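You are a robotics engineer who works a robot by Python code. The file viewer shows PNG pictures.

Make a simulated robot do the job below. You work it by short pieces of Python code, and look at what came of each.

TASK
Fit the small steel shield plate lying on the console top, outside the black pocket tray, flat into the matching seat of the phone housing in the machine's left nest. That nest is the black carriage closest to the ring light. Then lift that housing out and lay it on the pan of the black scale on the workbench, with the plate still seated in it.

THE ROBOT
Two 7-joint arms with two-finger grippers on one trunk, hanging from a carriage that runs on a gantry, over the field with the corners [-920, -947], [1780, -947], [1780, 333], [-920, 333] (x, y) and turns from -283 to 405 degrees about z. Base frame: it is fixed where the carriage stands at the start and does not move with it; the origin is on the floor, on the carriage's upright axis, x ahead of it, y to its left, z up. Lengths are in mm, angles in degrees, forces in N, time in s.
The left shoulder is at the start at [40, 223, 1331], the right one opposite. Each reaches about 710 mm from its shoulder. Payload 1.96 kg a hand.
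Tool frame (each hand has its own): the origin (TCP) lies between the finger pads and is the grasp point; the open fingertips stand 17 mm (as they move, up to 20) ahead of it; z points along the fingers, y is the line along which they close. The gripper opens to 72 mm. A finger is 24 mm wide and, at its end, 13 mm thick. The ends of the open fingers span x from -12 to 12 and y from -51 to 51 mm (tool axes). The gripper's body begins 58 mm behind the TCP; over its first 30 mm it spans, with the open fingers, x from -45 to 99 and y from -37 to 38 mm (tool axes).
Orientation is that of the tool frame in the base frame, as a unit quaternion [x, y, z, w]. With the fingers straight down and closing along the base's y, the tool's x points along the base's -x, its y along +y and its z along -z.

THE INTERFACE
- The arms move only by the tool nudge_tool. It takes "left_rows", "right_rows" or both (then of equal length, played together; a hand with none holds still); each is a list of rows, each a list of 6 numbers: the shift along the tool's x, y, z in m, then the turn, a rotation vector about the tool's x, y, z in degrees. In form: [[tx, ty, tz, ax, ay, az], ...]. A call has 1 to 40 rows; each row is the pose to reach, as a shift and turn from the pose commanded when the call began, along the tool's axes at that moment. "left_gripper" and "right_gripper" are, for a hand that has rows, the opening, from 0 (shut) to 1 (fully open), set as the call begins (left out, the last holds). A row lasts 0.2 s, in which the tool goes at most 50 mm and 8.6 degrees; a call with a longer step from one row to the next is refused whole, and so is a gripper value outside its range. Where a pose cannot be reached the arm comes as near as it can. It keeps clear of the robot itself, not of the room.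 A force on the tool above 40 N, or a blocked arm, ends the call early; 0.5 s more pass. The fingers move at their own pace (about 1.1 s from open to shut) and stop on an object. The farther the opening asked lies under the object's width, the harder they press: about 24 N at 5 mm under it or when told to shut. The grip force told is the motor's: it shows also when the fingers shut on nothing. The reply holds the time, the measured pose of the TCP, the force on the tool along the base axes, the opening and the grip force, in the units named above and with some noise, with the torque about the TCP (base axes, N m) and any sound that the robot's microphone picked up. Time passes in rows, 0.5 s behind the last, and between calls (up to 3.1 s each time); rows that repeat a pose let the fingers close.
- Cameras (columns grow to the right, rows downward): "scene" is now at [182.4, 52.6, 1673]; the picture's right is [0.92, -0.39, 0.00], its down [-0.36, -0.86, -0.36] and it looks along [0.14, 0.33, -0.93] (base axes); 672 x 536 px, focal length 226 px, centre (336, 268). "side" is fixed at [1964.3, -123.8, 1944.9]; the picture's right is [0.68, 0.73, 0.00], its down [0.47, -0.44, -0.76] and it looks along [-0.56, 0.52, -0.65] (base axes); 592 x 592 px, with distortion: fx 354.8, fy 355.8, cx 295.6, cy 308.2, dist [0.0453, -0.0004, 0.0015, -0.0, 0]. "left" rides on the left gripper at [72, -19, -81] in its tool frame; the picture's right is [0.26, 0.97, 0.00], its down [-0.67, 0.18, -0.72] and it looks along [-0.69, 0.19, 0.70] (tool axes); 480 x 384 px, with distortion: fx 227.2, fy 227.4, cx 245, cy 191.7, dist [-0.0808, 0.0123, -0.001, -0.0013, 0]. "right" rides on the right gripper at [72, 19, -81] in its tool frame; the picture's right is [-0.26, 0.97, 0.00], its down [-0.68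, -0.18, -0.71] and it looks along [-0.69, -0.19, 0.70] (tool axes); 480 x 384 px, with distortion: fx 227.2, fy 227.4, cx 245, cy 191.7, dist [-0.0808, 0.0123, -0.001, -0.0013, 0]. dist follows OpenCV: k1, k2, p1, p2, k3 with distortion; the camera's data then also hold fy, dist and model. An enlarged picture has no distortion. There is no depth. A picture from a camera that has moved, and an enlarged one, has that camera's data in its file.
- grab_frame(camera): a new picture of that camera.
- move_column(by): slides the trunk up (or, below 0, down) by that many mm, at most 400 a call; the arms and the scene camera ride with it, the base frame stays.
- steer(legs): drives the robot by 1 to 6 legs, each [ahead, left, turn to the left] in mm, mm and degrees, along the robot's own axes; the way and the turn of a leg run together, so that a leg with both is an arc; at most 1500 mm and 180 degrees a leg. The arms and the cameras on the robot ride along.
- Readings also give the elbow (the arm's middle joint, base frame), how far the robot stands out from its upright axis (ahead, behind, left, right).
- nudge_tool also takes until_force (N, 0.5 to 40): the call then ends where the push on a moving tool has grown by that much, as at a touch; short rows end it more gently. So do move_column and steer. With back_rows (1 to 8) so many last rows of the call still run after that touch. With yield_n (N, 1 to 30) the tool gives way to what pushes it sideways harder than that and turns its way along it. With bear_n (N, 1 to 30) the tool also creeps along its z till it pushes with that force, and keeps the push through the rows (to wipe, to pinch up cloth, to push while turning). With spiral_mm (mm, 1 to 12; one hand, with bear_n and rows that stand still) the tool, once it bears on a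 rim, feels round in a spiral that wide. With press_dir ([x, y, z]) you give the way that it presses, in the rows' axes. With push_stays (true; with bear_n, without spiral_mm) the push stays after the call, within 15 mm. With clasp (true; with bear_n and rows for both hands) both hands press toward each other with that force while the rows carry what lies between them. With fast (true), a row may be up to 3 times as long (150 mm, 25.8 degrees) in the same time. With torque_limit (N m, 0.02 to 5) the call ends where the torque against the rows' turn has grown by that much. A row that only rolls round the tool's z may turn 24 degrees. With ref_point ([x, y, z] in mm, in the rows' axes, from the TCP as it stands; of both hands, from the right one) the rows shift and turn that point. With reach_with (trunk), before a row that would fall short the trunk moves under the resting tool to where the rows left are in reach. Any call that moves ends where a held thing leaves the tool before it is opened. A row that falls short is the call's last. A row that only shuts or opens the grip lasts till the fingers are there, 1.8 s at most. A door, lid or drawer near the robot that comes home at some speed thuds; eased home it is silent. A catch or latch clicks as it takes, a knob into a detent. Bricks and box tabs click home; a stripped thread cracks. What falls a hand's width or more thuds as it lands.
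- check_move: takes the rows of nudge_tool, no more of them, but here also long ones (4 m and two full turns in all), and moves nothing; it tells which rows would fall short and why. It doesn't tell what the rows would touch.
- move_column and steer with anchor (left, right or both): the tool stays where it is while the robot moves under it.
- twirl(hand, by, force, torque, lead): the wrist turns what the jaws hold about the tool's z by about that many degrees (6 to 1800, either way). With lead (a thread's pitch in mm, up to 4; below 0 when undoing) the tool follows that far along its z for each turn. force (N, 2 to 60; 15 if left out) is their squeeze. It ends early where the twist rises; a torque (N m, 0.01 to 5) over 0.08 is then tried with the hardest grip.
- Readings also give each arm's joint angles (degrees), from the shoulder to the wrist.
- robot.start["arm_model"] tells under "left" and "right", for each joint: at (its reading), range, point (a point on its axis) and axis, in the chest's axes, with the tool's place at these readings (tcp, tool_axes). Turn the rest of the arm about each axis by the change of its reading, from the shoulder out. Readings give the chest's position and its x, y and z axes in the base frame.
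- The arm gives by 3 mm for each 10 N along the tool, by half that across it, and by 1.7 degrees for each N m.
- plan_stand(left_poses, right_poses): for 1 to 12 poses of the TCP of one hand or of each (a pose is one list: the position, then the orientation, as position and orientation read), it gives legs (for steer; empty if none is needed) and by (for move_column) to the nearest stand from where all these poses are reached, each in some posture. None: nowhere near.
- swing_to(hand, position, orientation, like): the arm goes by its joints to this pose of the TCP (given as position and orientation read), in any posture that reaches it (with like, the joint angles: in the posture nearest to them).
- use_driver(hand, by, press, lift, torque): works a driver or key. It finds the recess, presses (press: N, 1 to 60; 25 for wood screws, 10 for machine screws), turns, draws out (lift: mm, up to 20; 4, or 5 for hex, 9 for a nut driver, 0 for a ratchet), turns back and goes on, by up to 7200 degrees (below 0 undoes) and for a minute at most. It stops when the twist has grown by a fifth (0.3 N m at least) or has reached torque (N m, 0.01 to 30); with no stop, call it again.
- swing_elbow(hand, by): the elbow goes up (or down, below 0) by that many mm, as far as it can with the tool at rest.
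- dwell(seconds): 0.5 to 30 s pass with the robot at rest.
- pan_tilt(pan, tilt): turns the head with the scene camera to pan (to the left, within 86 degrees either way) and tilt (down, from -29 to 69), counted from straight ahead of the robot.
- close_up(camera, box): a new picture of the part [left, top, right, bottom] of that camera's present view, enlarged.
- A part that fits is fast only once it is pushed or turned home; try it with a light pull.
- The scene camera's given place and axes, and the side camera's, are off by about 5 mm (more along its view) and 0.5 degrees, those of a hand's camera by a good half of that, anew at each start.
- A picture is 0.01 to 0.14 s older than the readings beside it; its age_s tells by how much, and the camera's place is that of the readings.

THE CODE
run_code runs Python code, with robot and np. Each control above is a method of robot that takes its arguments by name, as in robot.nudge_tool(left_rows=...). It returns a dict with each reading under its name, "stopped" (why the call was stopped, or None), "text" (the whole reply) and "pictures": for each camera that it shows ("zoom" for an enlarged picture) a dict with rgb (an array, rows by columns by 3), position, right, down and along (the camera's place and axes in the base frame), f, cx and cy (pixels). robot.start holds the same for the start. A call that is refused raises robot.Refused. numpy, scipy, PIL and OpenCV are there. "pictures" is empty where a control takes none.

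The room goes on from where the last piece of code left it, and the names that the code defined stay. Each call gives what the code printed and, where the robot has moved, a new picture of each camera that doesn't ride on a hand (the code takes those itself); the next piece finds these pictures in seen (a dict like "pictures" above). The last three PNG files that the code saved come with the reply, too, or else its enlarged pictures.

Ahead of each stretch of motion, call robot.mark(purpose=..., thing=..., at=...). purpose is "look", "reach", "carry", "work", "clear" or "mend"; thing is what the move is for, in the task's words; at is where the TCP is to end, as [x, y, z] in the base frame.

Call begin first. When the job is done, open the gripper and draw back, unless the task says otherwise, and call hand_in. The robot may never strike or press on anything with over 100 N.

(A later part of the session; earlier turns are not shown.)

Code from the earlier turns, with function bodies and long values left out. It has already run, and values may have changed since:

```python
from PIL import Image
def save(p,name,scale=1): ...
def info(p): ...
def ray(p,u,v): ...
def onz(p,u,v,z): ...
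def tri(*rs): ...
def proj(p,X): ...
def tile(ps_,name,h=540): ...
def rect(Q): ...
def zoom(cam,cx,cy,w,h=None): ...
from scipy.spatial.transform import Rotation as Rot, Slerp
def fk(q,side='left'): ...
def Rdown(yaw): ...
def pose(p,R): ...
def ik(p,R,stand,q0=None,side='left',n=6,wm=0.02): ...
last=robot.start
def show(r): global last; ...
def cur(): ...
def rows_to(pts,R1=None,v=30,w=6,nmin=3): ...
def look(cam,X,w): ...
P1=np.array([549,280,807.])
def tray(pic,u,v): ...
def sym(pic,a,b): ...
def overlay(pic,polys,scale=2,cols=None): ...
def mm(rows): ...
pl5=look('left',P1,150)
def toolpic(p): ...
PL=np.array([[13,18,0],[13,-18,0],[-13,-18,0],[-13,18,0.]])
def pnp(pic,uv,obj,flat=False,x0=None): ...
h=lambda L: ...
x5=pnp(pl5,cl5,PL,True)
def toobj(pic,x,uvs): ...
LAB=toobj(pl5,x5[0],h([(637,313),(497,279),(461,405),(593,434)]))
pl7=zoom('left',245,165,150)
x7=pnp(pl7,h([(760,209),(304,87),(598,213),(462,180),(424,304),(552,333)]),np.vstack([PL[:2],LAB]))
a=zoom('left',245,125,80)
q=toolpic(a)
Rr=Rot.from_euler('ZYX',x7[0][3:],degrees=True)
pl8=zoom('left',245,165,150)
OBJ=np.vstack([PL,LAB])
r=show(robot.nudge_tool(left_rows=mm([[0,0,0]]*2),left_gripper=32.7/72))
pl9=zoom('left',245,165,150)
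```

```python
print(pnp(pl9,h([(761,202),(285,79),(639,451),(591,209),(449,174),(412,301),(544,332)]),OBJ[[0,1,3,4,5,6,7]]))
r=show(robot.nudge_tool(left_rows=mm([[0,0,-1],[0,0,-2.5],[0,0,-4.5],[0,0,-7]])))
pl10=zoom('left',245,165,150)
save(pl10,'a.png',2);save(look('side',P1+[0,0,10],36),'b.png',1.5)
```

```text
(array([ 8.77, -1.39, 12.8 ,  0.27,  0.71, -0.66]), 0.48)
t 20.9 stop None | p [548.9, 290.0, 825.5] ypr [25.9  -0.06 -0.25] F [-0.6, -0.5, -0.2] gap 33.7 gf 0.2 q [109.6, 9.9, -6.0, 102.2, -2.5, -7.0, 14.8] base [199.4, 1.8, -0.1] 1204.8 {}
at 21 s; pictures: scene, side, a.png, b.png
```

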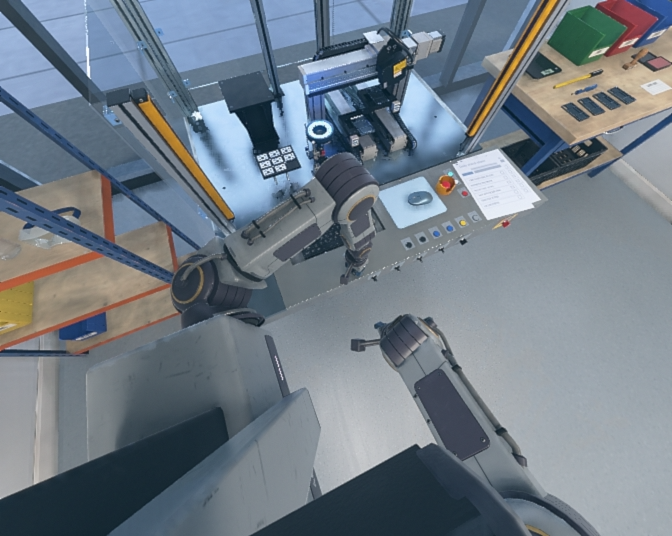

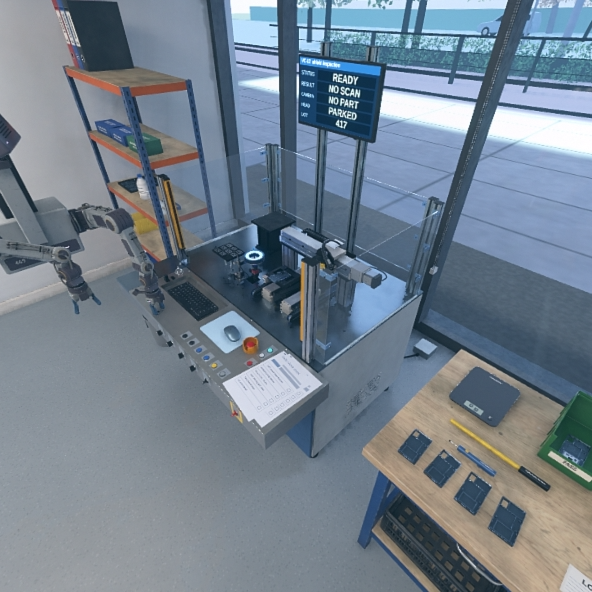

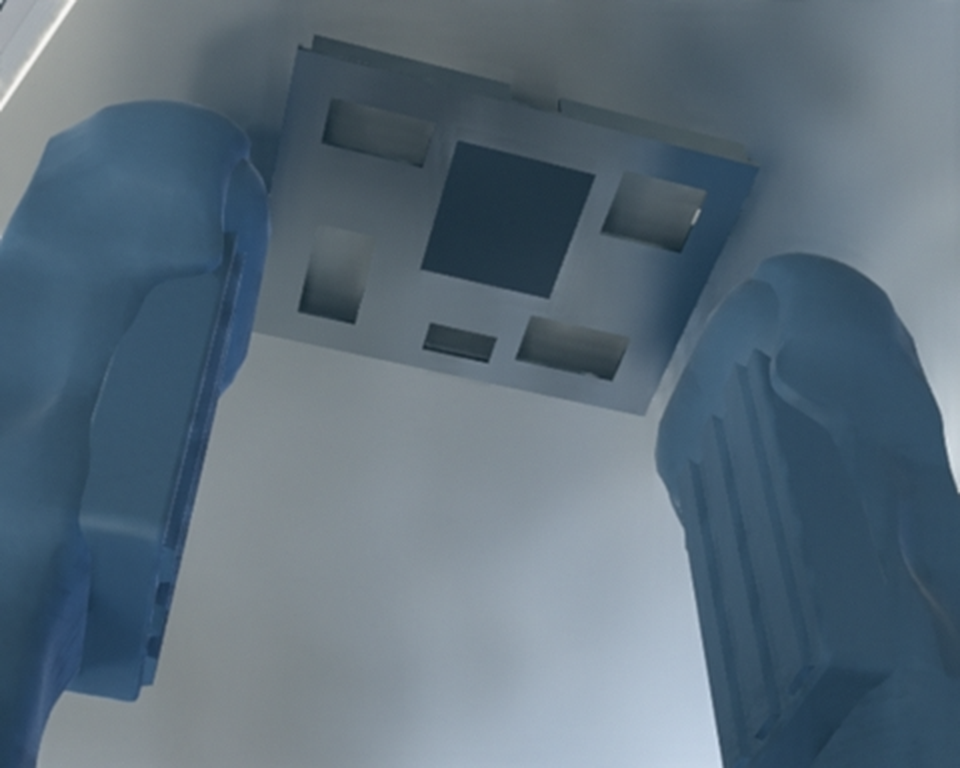

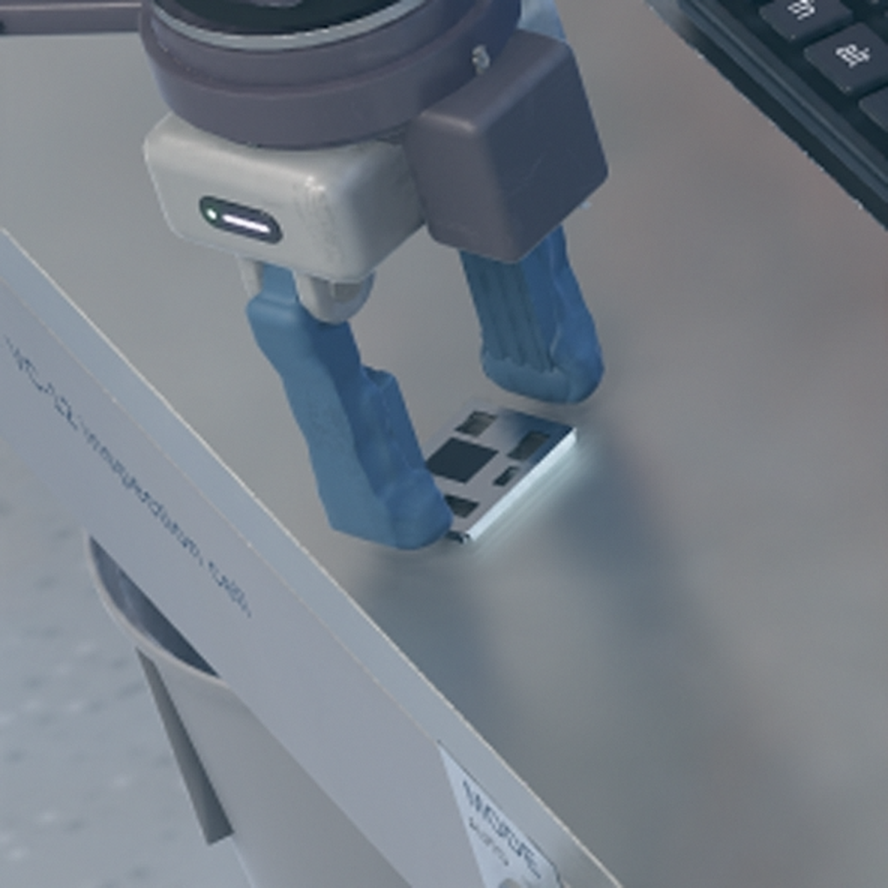

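```python
x10=pnp(pl10,h([(759,168),(298,48),(645,416),(596,176),(458,141),(421,268),(550,298)]),OBJ[[0,1,3,4,5,6,7]]);print(x10)
DEL=np.array([-8,1.4,5.0])
p,R=cur()
PW=p+R@(x10[0][:3]+DEL);print('plate',PW)
f=zoom('left',200,130,260);save(f,'a.png',2);e10=f
print(toobj(pl5,x5[0],h([(262,0),(152,158)])))
```

```text
(array([ 8.87, -0.75, 17.58, -0.29,  0.58, -1.23]), 0.32)
plate [547.9  290.13 802.92]
[[ 24.82 -24.36   0.  ]
 [ 11.95 -30.45   0.  ]]
at 21 s; pictures: a.png
```

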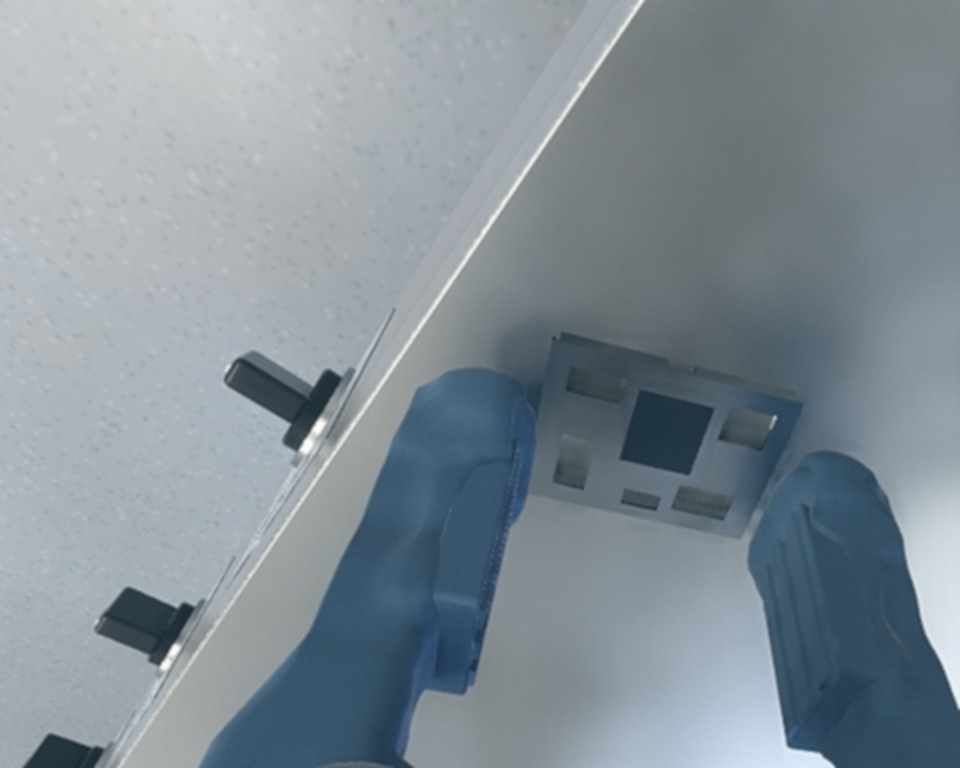

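```python
q=toolpic(e10)
for uv in h([(641,0),(480,237),(334,443),(233,600)]):
    print(p+R@(onz(q,*uv,x10[0][2]+2.5)+DEL))
rows=[[0,0,0,0,0,a] for a in (12,33,55,75,85)]+[[0.7,2,0.3,0,0,89],[0.9,3.2,1,0,0,90]]
print(robot.check_move(left_rows=mm(rows))['text'])
r=show(robot.nudge_tool(left_rows=mm(rows)))
pl11=zoom('left',245,165,190)
save(pl11,'a.png',2);save(look('side',P1+[0,0,10],36),'b.png',1.5)
```

```text
[509.54 254.   800.43]
[540.37 254.1  800.52]
[580.51 253.54 800.64]
[624.22 254.32 800.76]
every row is in reach
t 22.7 stop None | p [547.0, 292.7, 823.6] ypr [-64.01  -0.26   0.02] F [0.0, -0.3, -0.4] gap 33.7 gf 0.1 q [105.9, -3.8, -22.1, 101.5, -22.6, -5.1, -64.6] base [199.4, 1.8, -0.1] 1204.8 {}
at 23 s; pictures: scene, side, a.png, b.png
```

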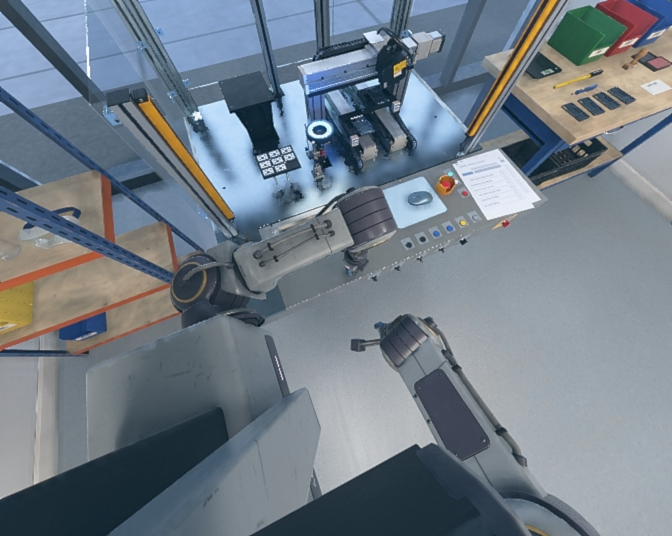

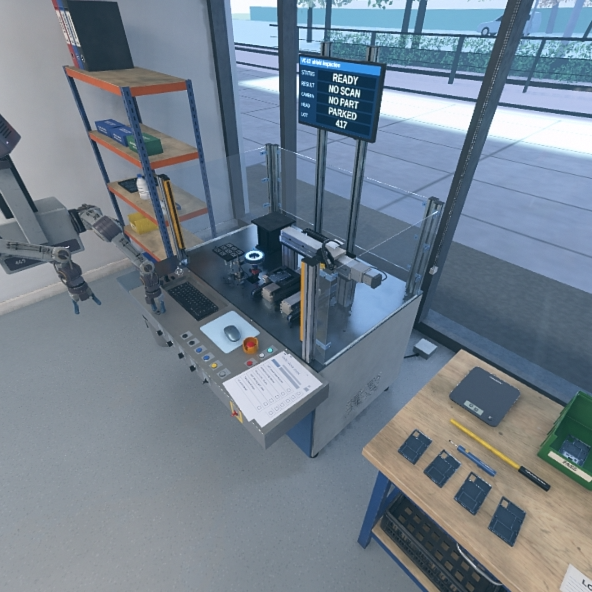

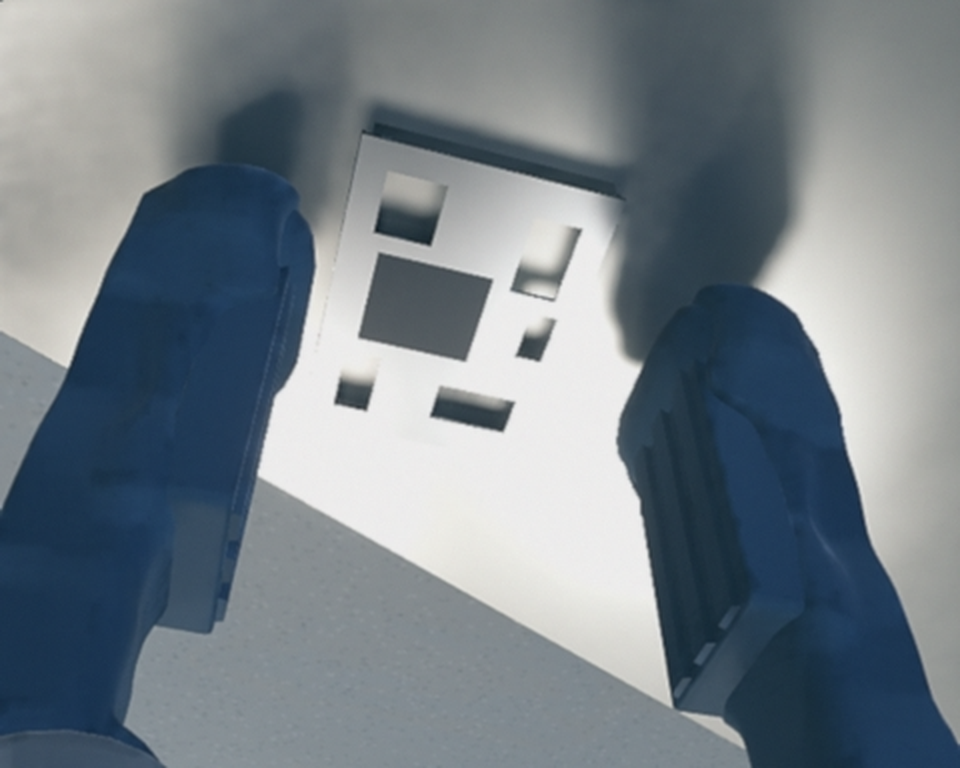

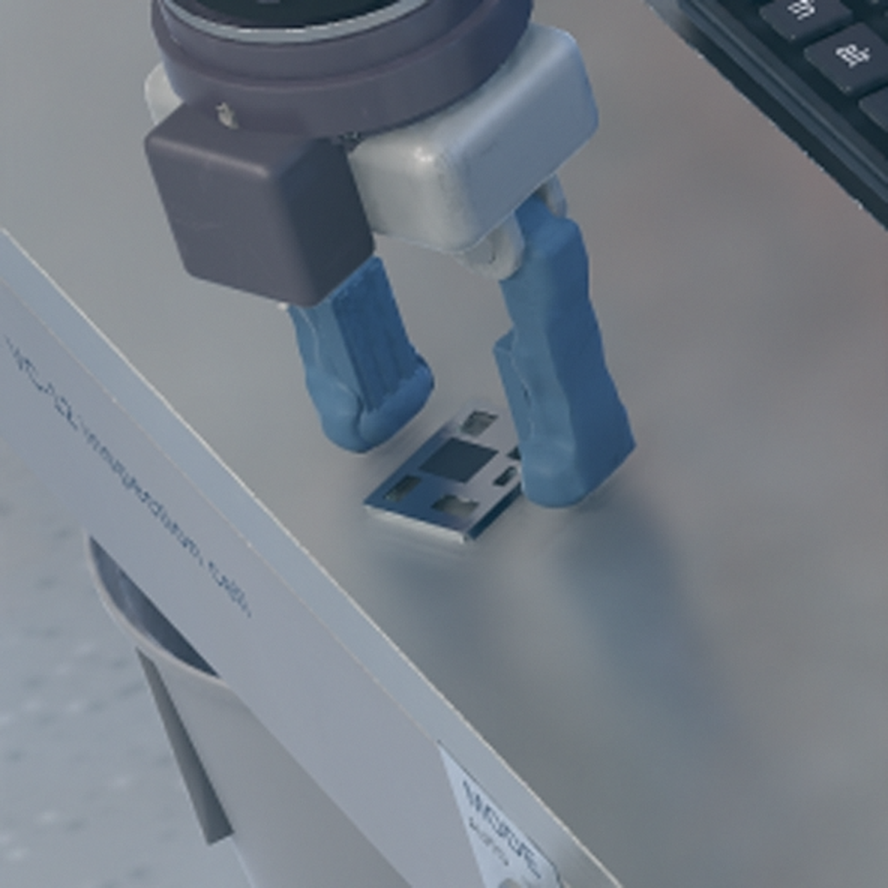

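```python
x11=pnp(pl11,h([(362,131),(626,199),(379,253),(358,337),(467,361),(493,280)]),OBJ[[0,3,4,5,6,7]],x0=[0,0,15,-90,0,0.]);print(x11)
dz=x11[0][2]-12.35+1.8;dy=x11[0][1]+1.4;dx=x11[0][0]-8+3.5
print(dx,dy,dz)
if abs(dy)<4 and 3<dz<8 and abs(dx)<4:
    r=show(robot.nudge_tool(left_rows=mm([[dx*.7,dy*.7,dz*.3],[dx,dy,dz*.65],[dx,dy,dz]])))
    r=show(robot.nudge_tool(left_rows=mm([[0,0,0]]*2),left_gripper=22/72))
    print(r['left_torque'])
    pl12=zoom('left',245,165,150)
    save(pl12,'a.png',2);save(look('side',P1+[0,0,10],36),'b.png',1.5)
```

```text
(array([  4.21,  -3.55,  16.32, -89.97,  -0.22,   0.23]), 0.66)
-0.29000000000000004 -2.15 5.7700000000000005
t 24.1 stop None | p [546.6, 292.8, 819.2] ypr [-64.01  -0.26   0.02] F [-0.8, 0.0, 6.8] gap 31.6 gf 2.1 q [105.0, -3.8, -21.8, 101.2, -22.3, -4.5, -64.4] base [199.4, 1.8, -0.1] 1204.8 {}
t 25.1 stop None | p [546.6, 293.3, 819.9] ypr [-64.01  -0.19   0.12] F [1.3, 0.8, 5.9] gap 21.5 gf 0.5 q [105.0, -3.8, -21.8, 101.3, -22.3, -4.4, -64.4] base [199.5, 1.8, -0.1] 1204.8 {'left_mean force': [-0.33, 0.0, 6.38], 'right_mean force': [0.07, -0.11, 0.11]}
[0.04, 0.0, 0.0]
at 25 s; pictures: scene, side, a.png, b.png
```

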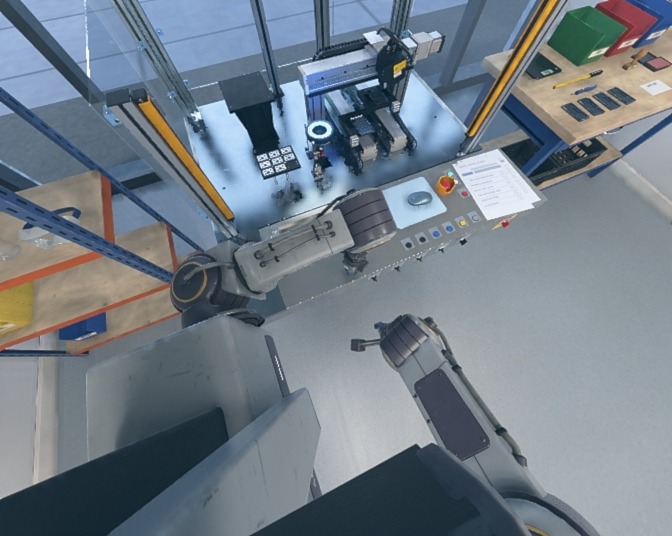

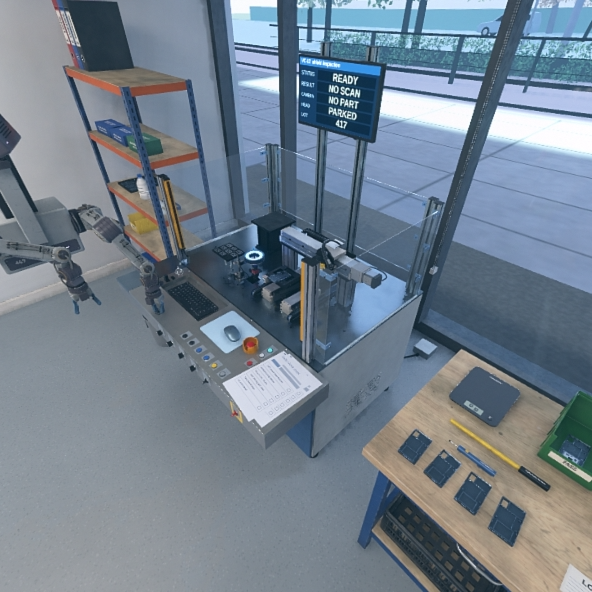

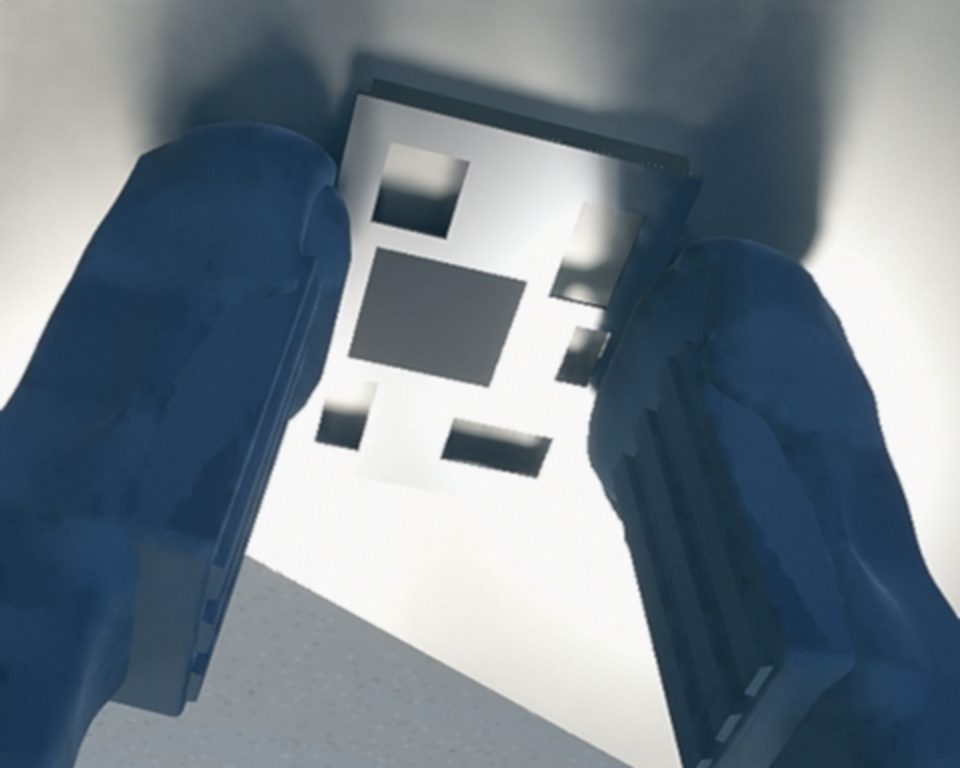

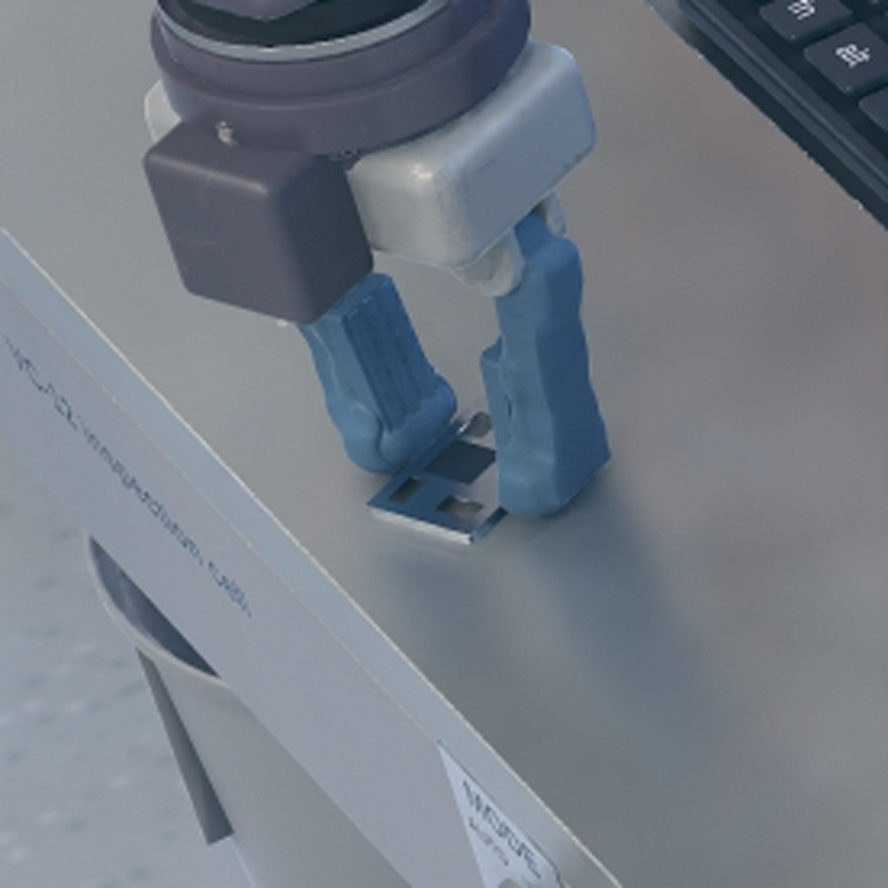

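```python
x12=pnp(pl12,h([(358,93),(702,181),(377,248),(348,356),(489,387),(526,282)]),OBJ[[0,3,4,5,6,7]],x0=[0,0,15,-90,0,0.]);print(x12)
pl13=zoom('left',245,165,150)
def bright(p,g=0.6): return (255*(p['rgb']/255.)**g).astype(np.uint8)
a=zoom('left',210,160,80);b=zoom('left',280,175,80);tile([bright(a),bright(b)],'a.png',768)
save(pl13,'b.png',2)
```

```text
(array([  4.26,  -1.32,  12.37, -89.7 ,   0.05,  -0.12]), 0.53)
at 25 s; pictures: a.png, b.png
```

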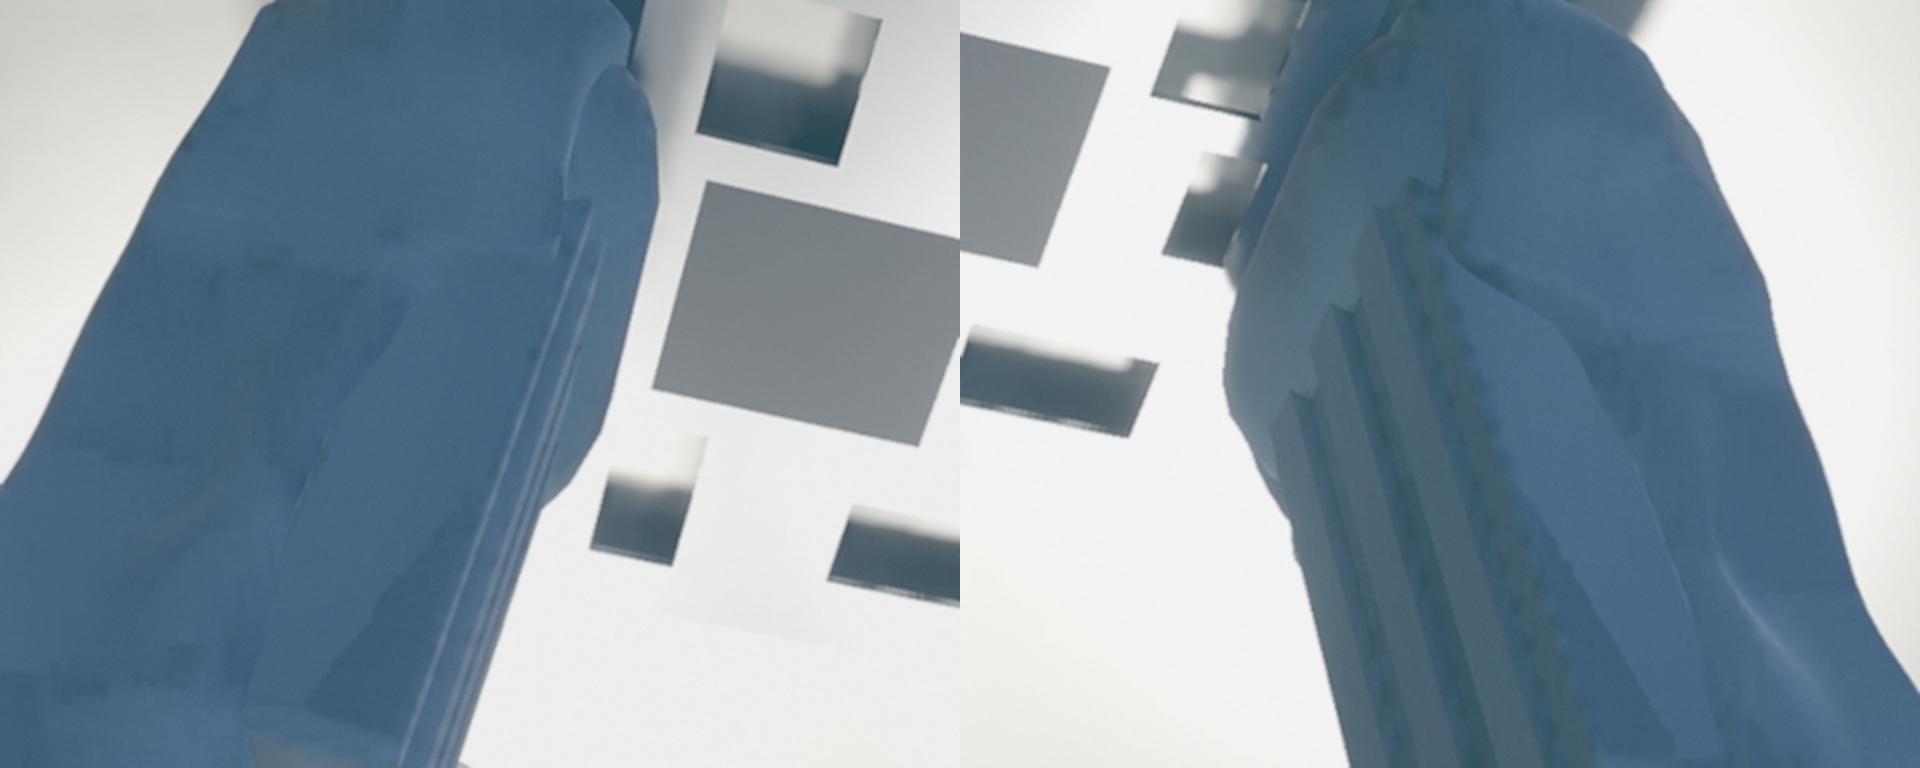

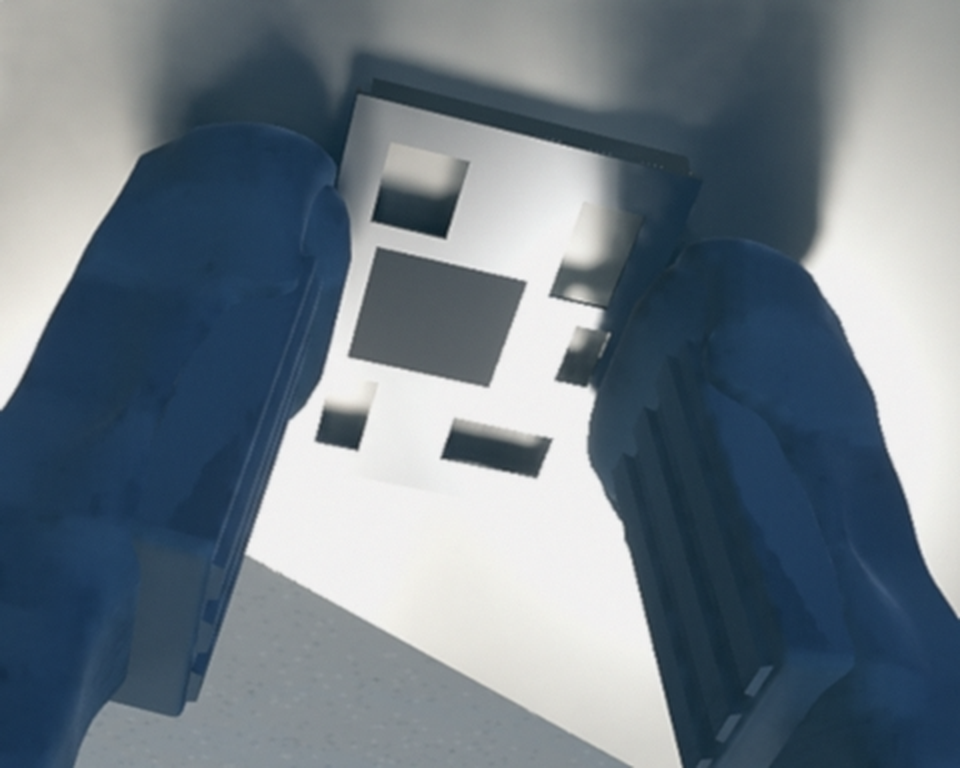

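```python
robot.mark(purpose='work',thing='shield plate',at=[547,259,820])
d=np.array([-0.899,-0.438,0])
rows=[list(d*18*f+[0,0,-0.3])+[0,0,26*f] for f in (0.1,0.27,0.47,0.67,0.86,1)]
r=show(robot.nudge_tool(left_rows=mm(rows)))
pl14=zoom('left',245,175,170)
save(pl14,'a.png',2);save(look('side',[549,262,812],36),'b.png',1.5)
```

```text
t 26.9 stop None | p [545.9, 276.7, 820.9] ypr [-90.16   0.08   0.24] F [0.2, 3.0, 11.6] gap 21.3 gf 0.1 q [104.1, -10.3, -24.7, 102.2, -26.3, -2.8, -85.1] base [199.4, 1.8, -0.1] 1204.8 {}
at 27 s; pictures: scene, side, a.png, b.png
```

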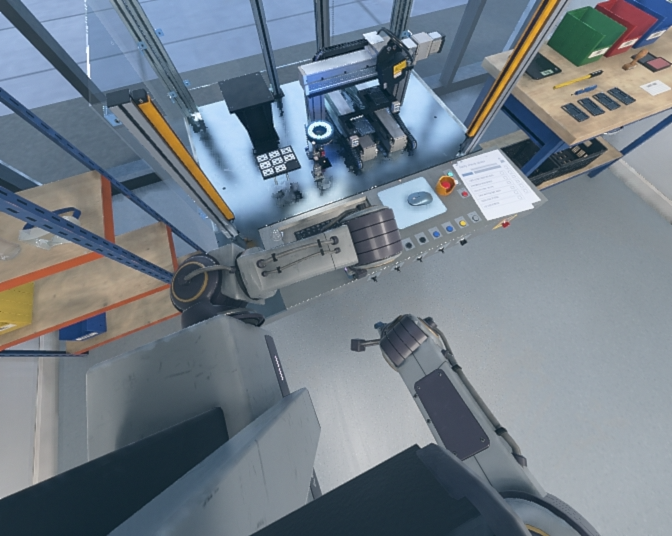

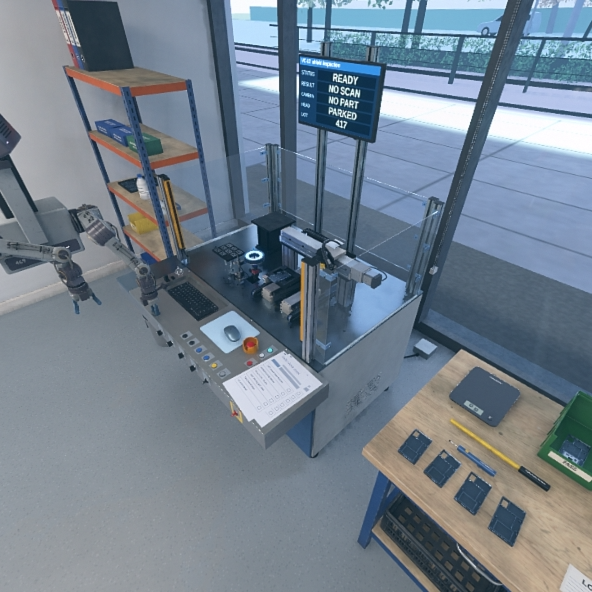

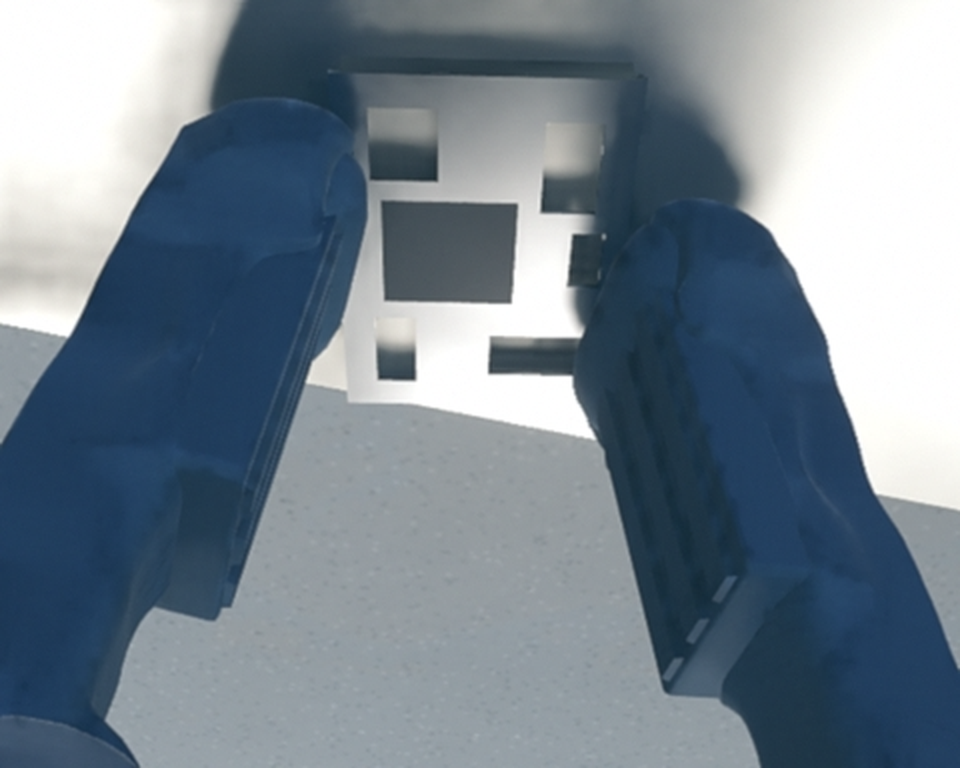

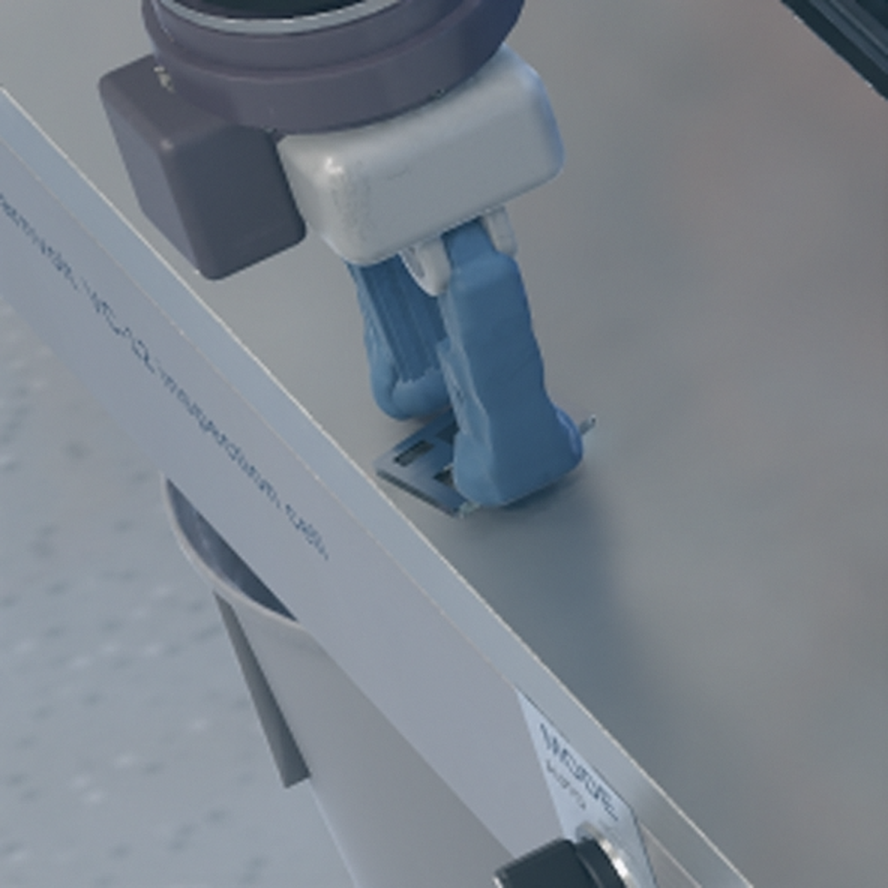

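```python
x14=pnp(pl14,h([(328,71),(347,401),(645,78),(382,201),(384,301),(512,303),(518,204)]),OBJ[[0,1,3,4,5,6,7]],x0=[0,0,15,-90,0,0.]);print(x14)
q=toolpic(pl14)
for uv in h([(0,323),(310,384),(590,439),(959,511)]):
    print(onz(q,*uv,x14[0][2]+2.5))
print(last['left_torque'])
save(look('scene',[549,262,803],42),'a.png',1.5)
```

```text
(array([   6.08,   -0.77,   13.89, -103.58,    0.4 ,    0.51]), 0.68)
[-15.54 -43.91  16.39]
[-15.44 -13.08  16.39]
[-15.32  17.34  16.39]
[-15.07  61.71  16.39]
[0.02, -0.14, 0.07]
at 27 s; pictures: a.png
```

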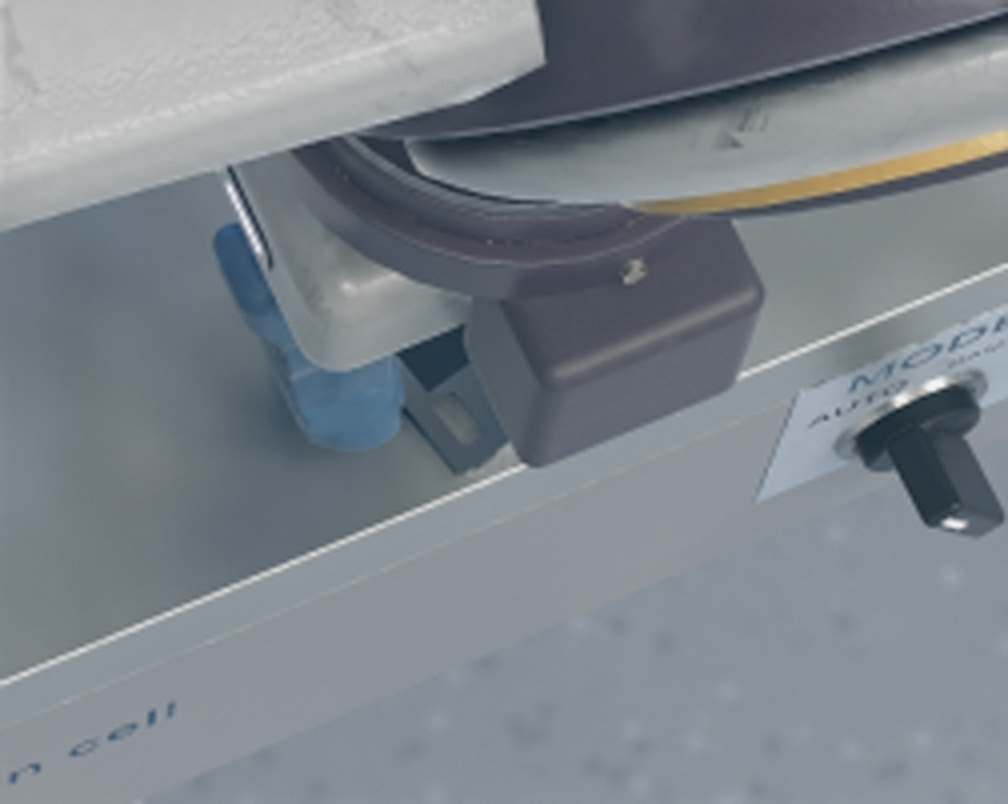

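```python
rows=[[0,0,-1.0,0,0,2],[0,0,-1.4,0,0,6],[0,0,-1.4,0,0,10],[0,0,-1.4,0,0,13],[0,0,-1.4,0,0,15]]
r=show(robot.nudge_tool(left_rows=mm(rows)))
pl15=zoom('left',245,175,170)
save(pl15,'a.png',2)
```

```text
t 28.4 stop None | p [545.2, 275.0, 820.8] ypr [-104.7     0.02    0.16] F [0.4, -0.5, 6.6] gap 21.7 gf 0.6 q [104.2, -10.6, -24.7, 102.4, -26.5, -2.7, -99.6] base [199.5, 1.8, -0.1] 1204.4 {}
at 28 s; pictures: scene, side, a.png
```

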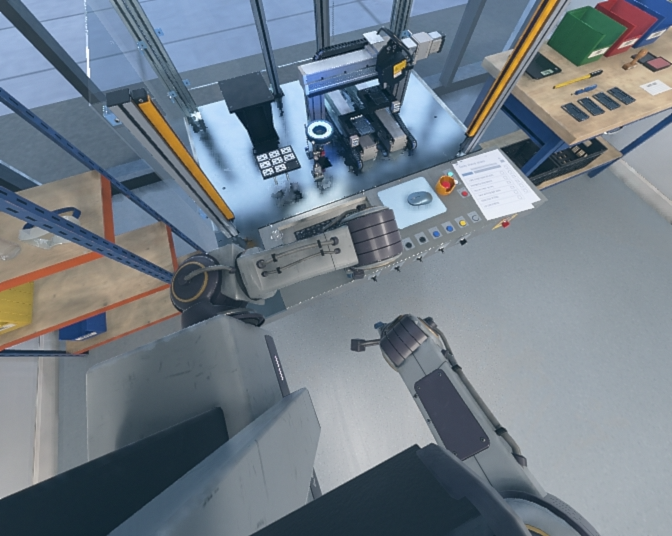

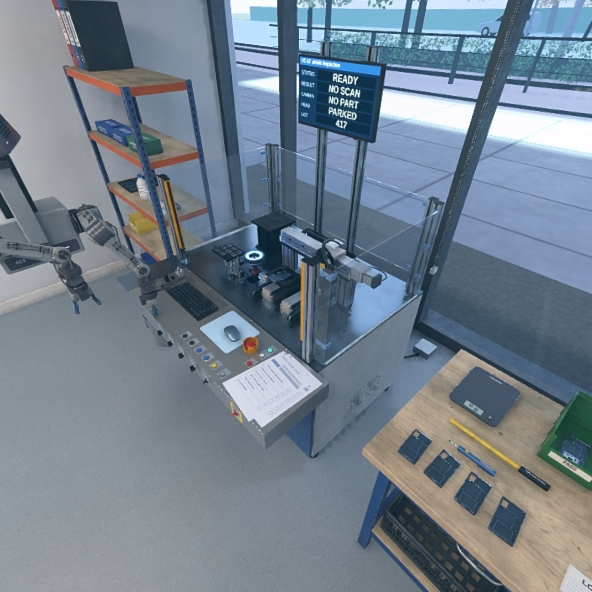

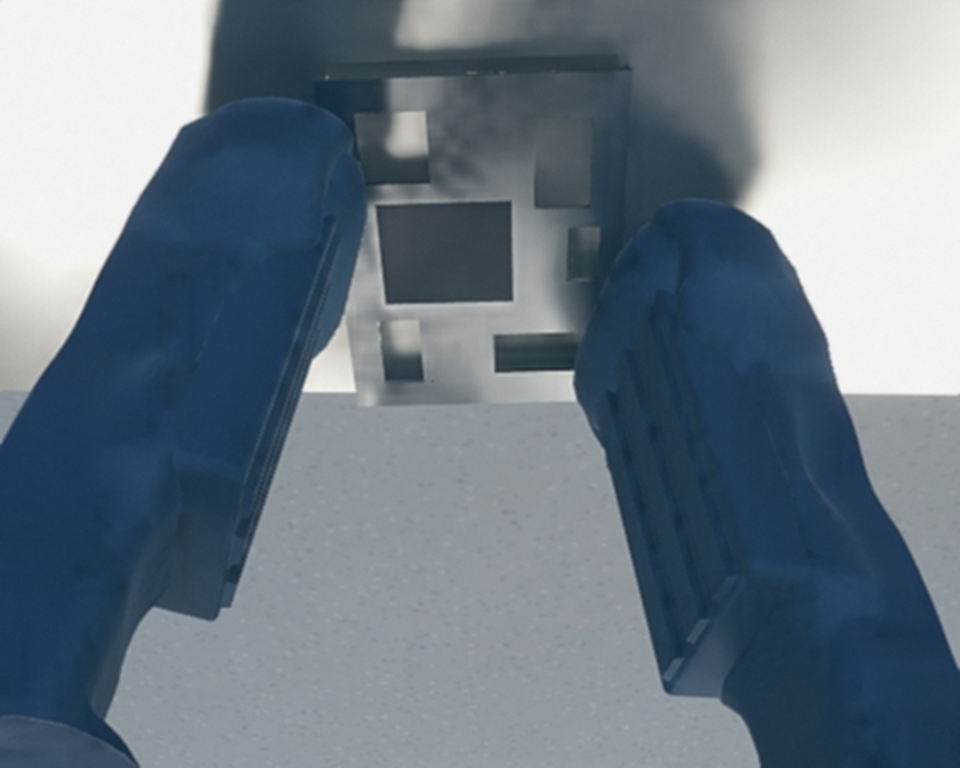

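```python
def edge_rel(pic,x,uvs):
    q=toolpic(pic);E=np.array([onz(q,*uv,x[2]+2.5) for uv in uvs])[:,:2]
    c=E.mean(0);t=np.linalg.svd(E-c)[2][0];t=t*np.sign(t[1]);n=np.array([t[1],-t[0]])
    print('edge normal(in) angle',round(np.degrees(np.arctan2(n[1],n[0])),2),'plate axis',round(x[3]+90,2),'plate centre inside',round((x[:2]-c)@n,2),'tcp inside',round((-DEL[:2]-c)@n,2))
    return c,n
DEL=np.array([-6.3,1.6,5.0])
x15=pnp(pl15,h([(314,82),(357,406),(631,69),(376,205),(386,303),(513,300),(512,201)]),OBJ[[0,1,3,4,5,6,7]],x0=[0,0,15,-90,0,0.]);print(x15)
c,n=edge_rel(pl15,x15[0],h([(10,391),(320,392),(860,394),(950,395)]))
print(last['left_torque'],last['left_force'])
dist=(x15[0][:2]-c)@n-7.0;print(dist)
assert 9<dist<15
rows=[[-n[0]*dist*f,-n[1]*dist*f,-0.3*f,0,0,1.5*f] for f in (0.12,0.35,0.62,0.86,1)]
r=show(robot.nudge_tool(left_rows=mm(rows)));print(r['left_torque'])
pl16=zoom('left',245,175,170)
save(pl16,'a.png',2);save(look('side',[549,258,808],36),'b.png',1.5)
```

```text
(array([   5.95,   -0.9 ,   14.2 , -106.96,    1.07,   -0.13]), 0.46)
edge normal(in) angle -14.91 plate axis -16.96 plate centre inside 18.93 tcp inside 19.44
[0.01, 0.01, 0.03] [0.4, -0.5, 6.6]
11.92643562924587
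t 29.8 stop None | p [545.3, 262.3, 821.8] ypr [-106.67    0.18    0.14] F [-1.2, 1.9, 5.9] gap 21.7 gf 0.0 q [105.5, -10.0, -20.6, 102.9, -22.3, -3.2, -101.3] base [199.4, 1.8, -0.1] 1204.8 {}
[0.04, 0.04, 0.04]
at 30 s; pictures: scene, side, a.png, b.png
```

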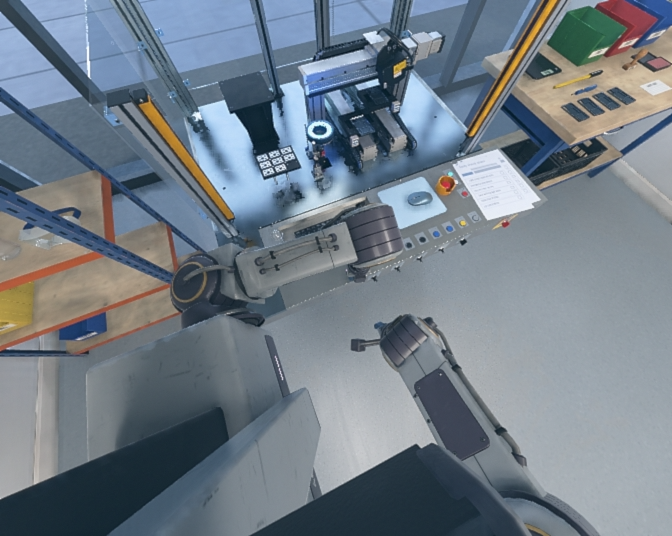

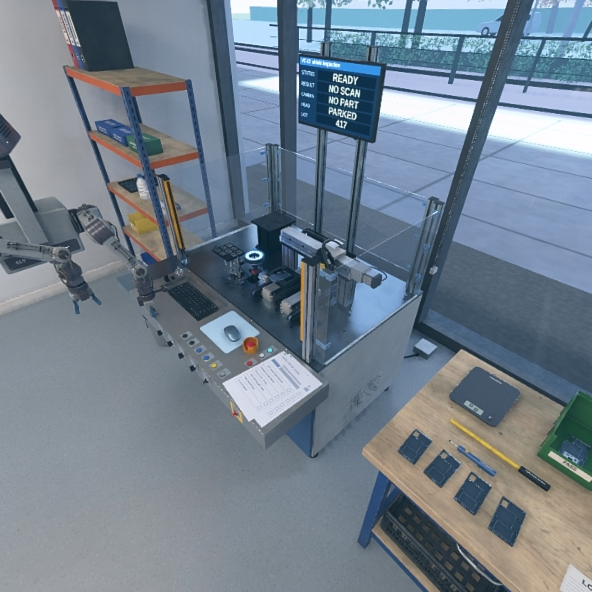

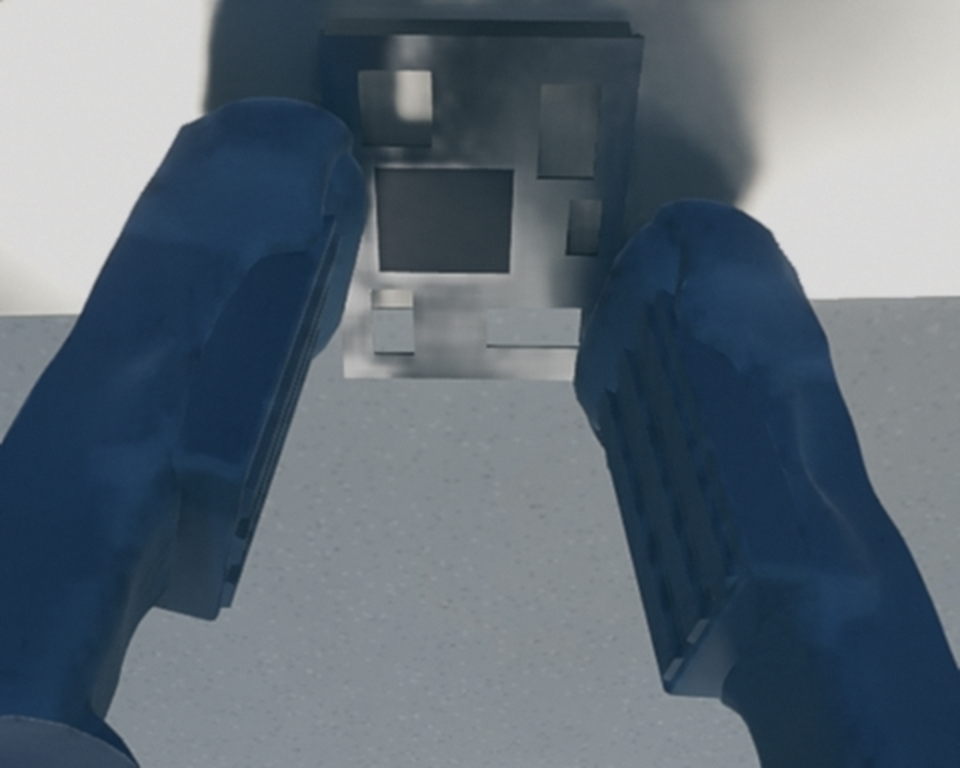

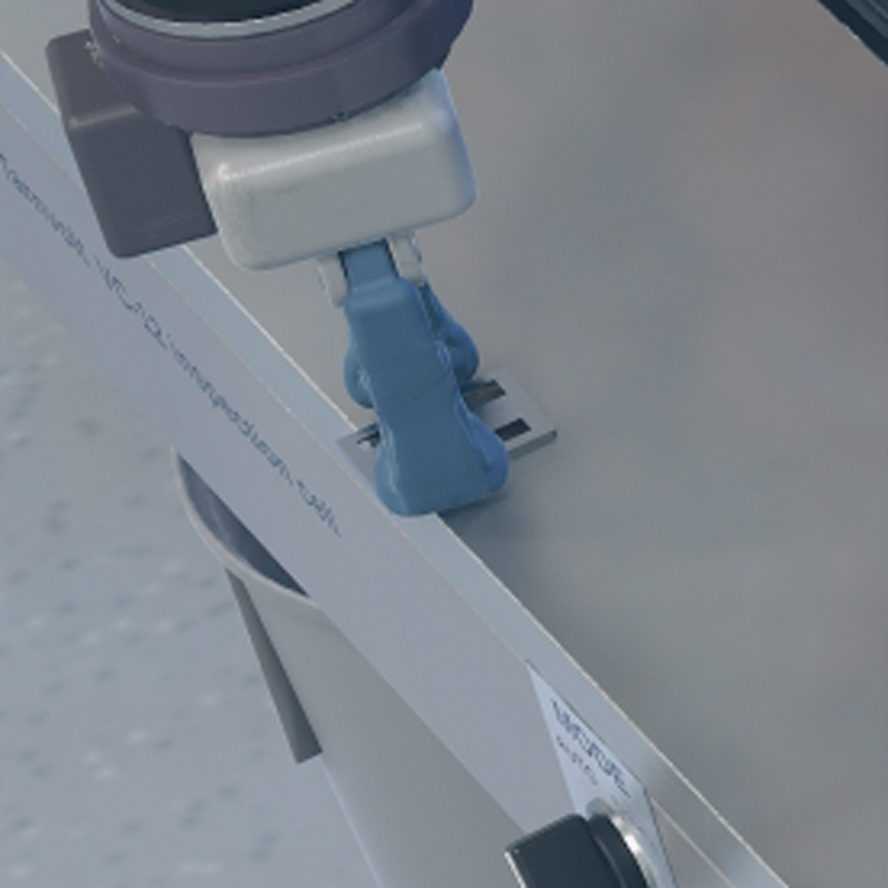

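```python
x16=pnp(pl16,h([(319,33),(344,377),(643,38),(376,169),(380,271),(509,273),(514,171)]),OBJ[[0,1,3,4,5,6,7]],x0=[0,0,15,-90,0,0.]);print(x16)
c,n=edge_rel(pl16,x16[0],h([(10,316),(392,308),(530,307),(830,299),(950,296)]))
```

```text
(array([   9.03,   -1.89,   14.25, -104.13,    0.28,    0.57]), 0.73)
edge normal(in) angle -16.75 plate axis -14.13 plate centre inside 10.92 tcp inside 8.22
at 30 s; pictures: none, as the robot has not moved
```

```python
dist=8.3
rows=[[-n[0]*dist*f,-n[1]*dist*f,-0.4*f,0,0,-2*f] for f in (0.15,0.4,0.65,0.87,1)]
r=show(robot.nudge_tool(left_rows=mm(rows)));print(r['left_torque'])
pl17=zoom('left',245,165,170)
save(pl17,'a.png',2);save(look('side',[549,258,808],36),'b.png',1.5)
```

```text
t 31.3 stop None | p [545.4, 253.3, 820.5] ypr [-104.95    0.18    0.14] F [0.2, 0.6, 1.4] gap 21.7 gf 0.1 q [105.8, -10.8, -19.2, 103.0, -21.3, -3.3, -98.5] base [199.4, 1.8, -0.1] 1204.8 {}
[0.03, 0.01, -0.01]
at 31 s; pictures: scene, side, a.png, b.png
```

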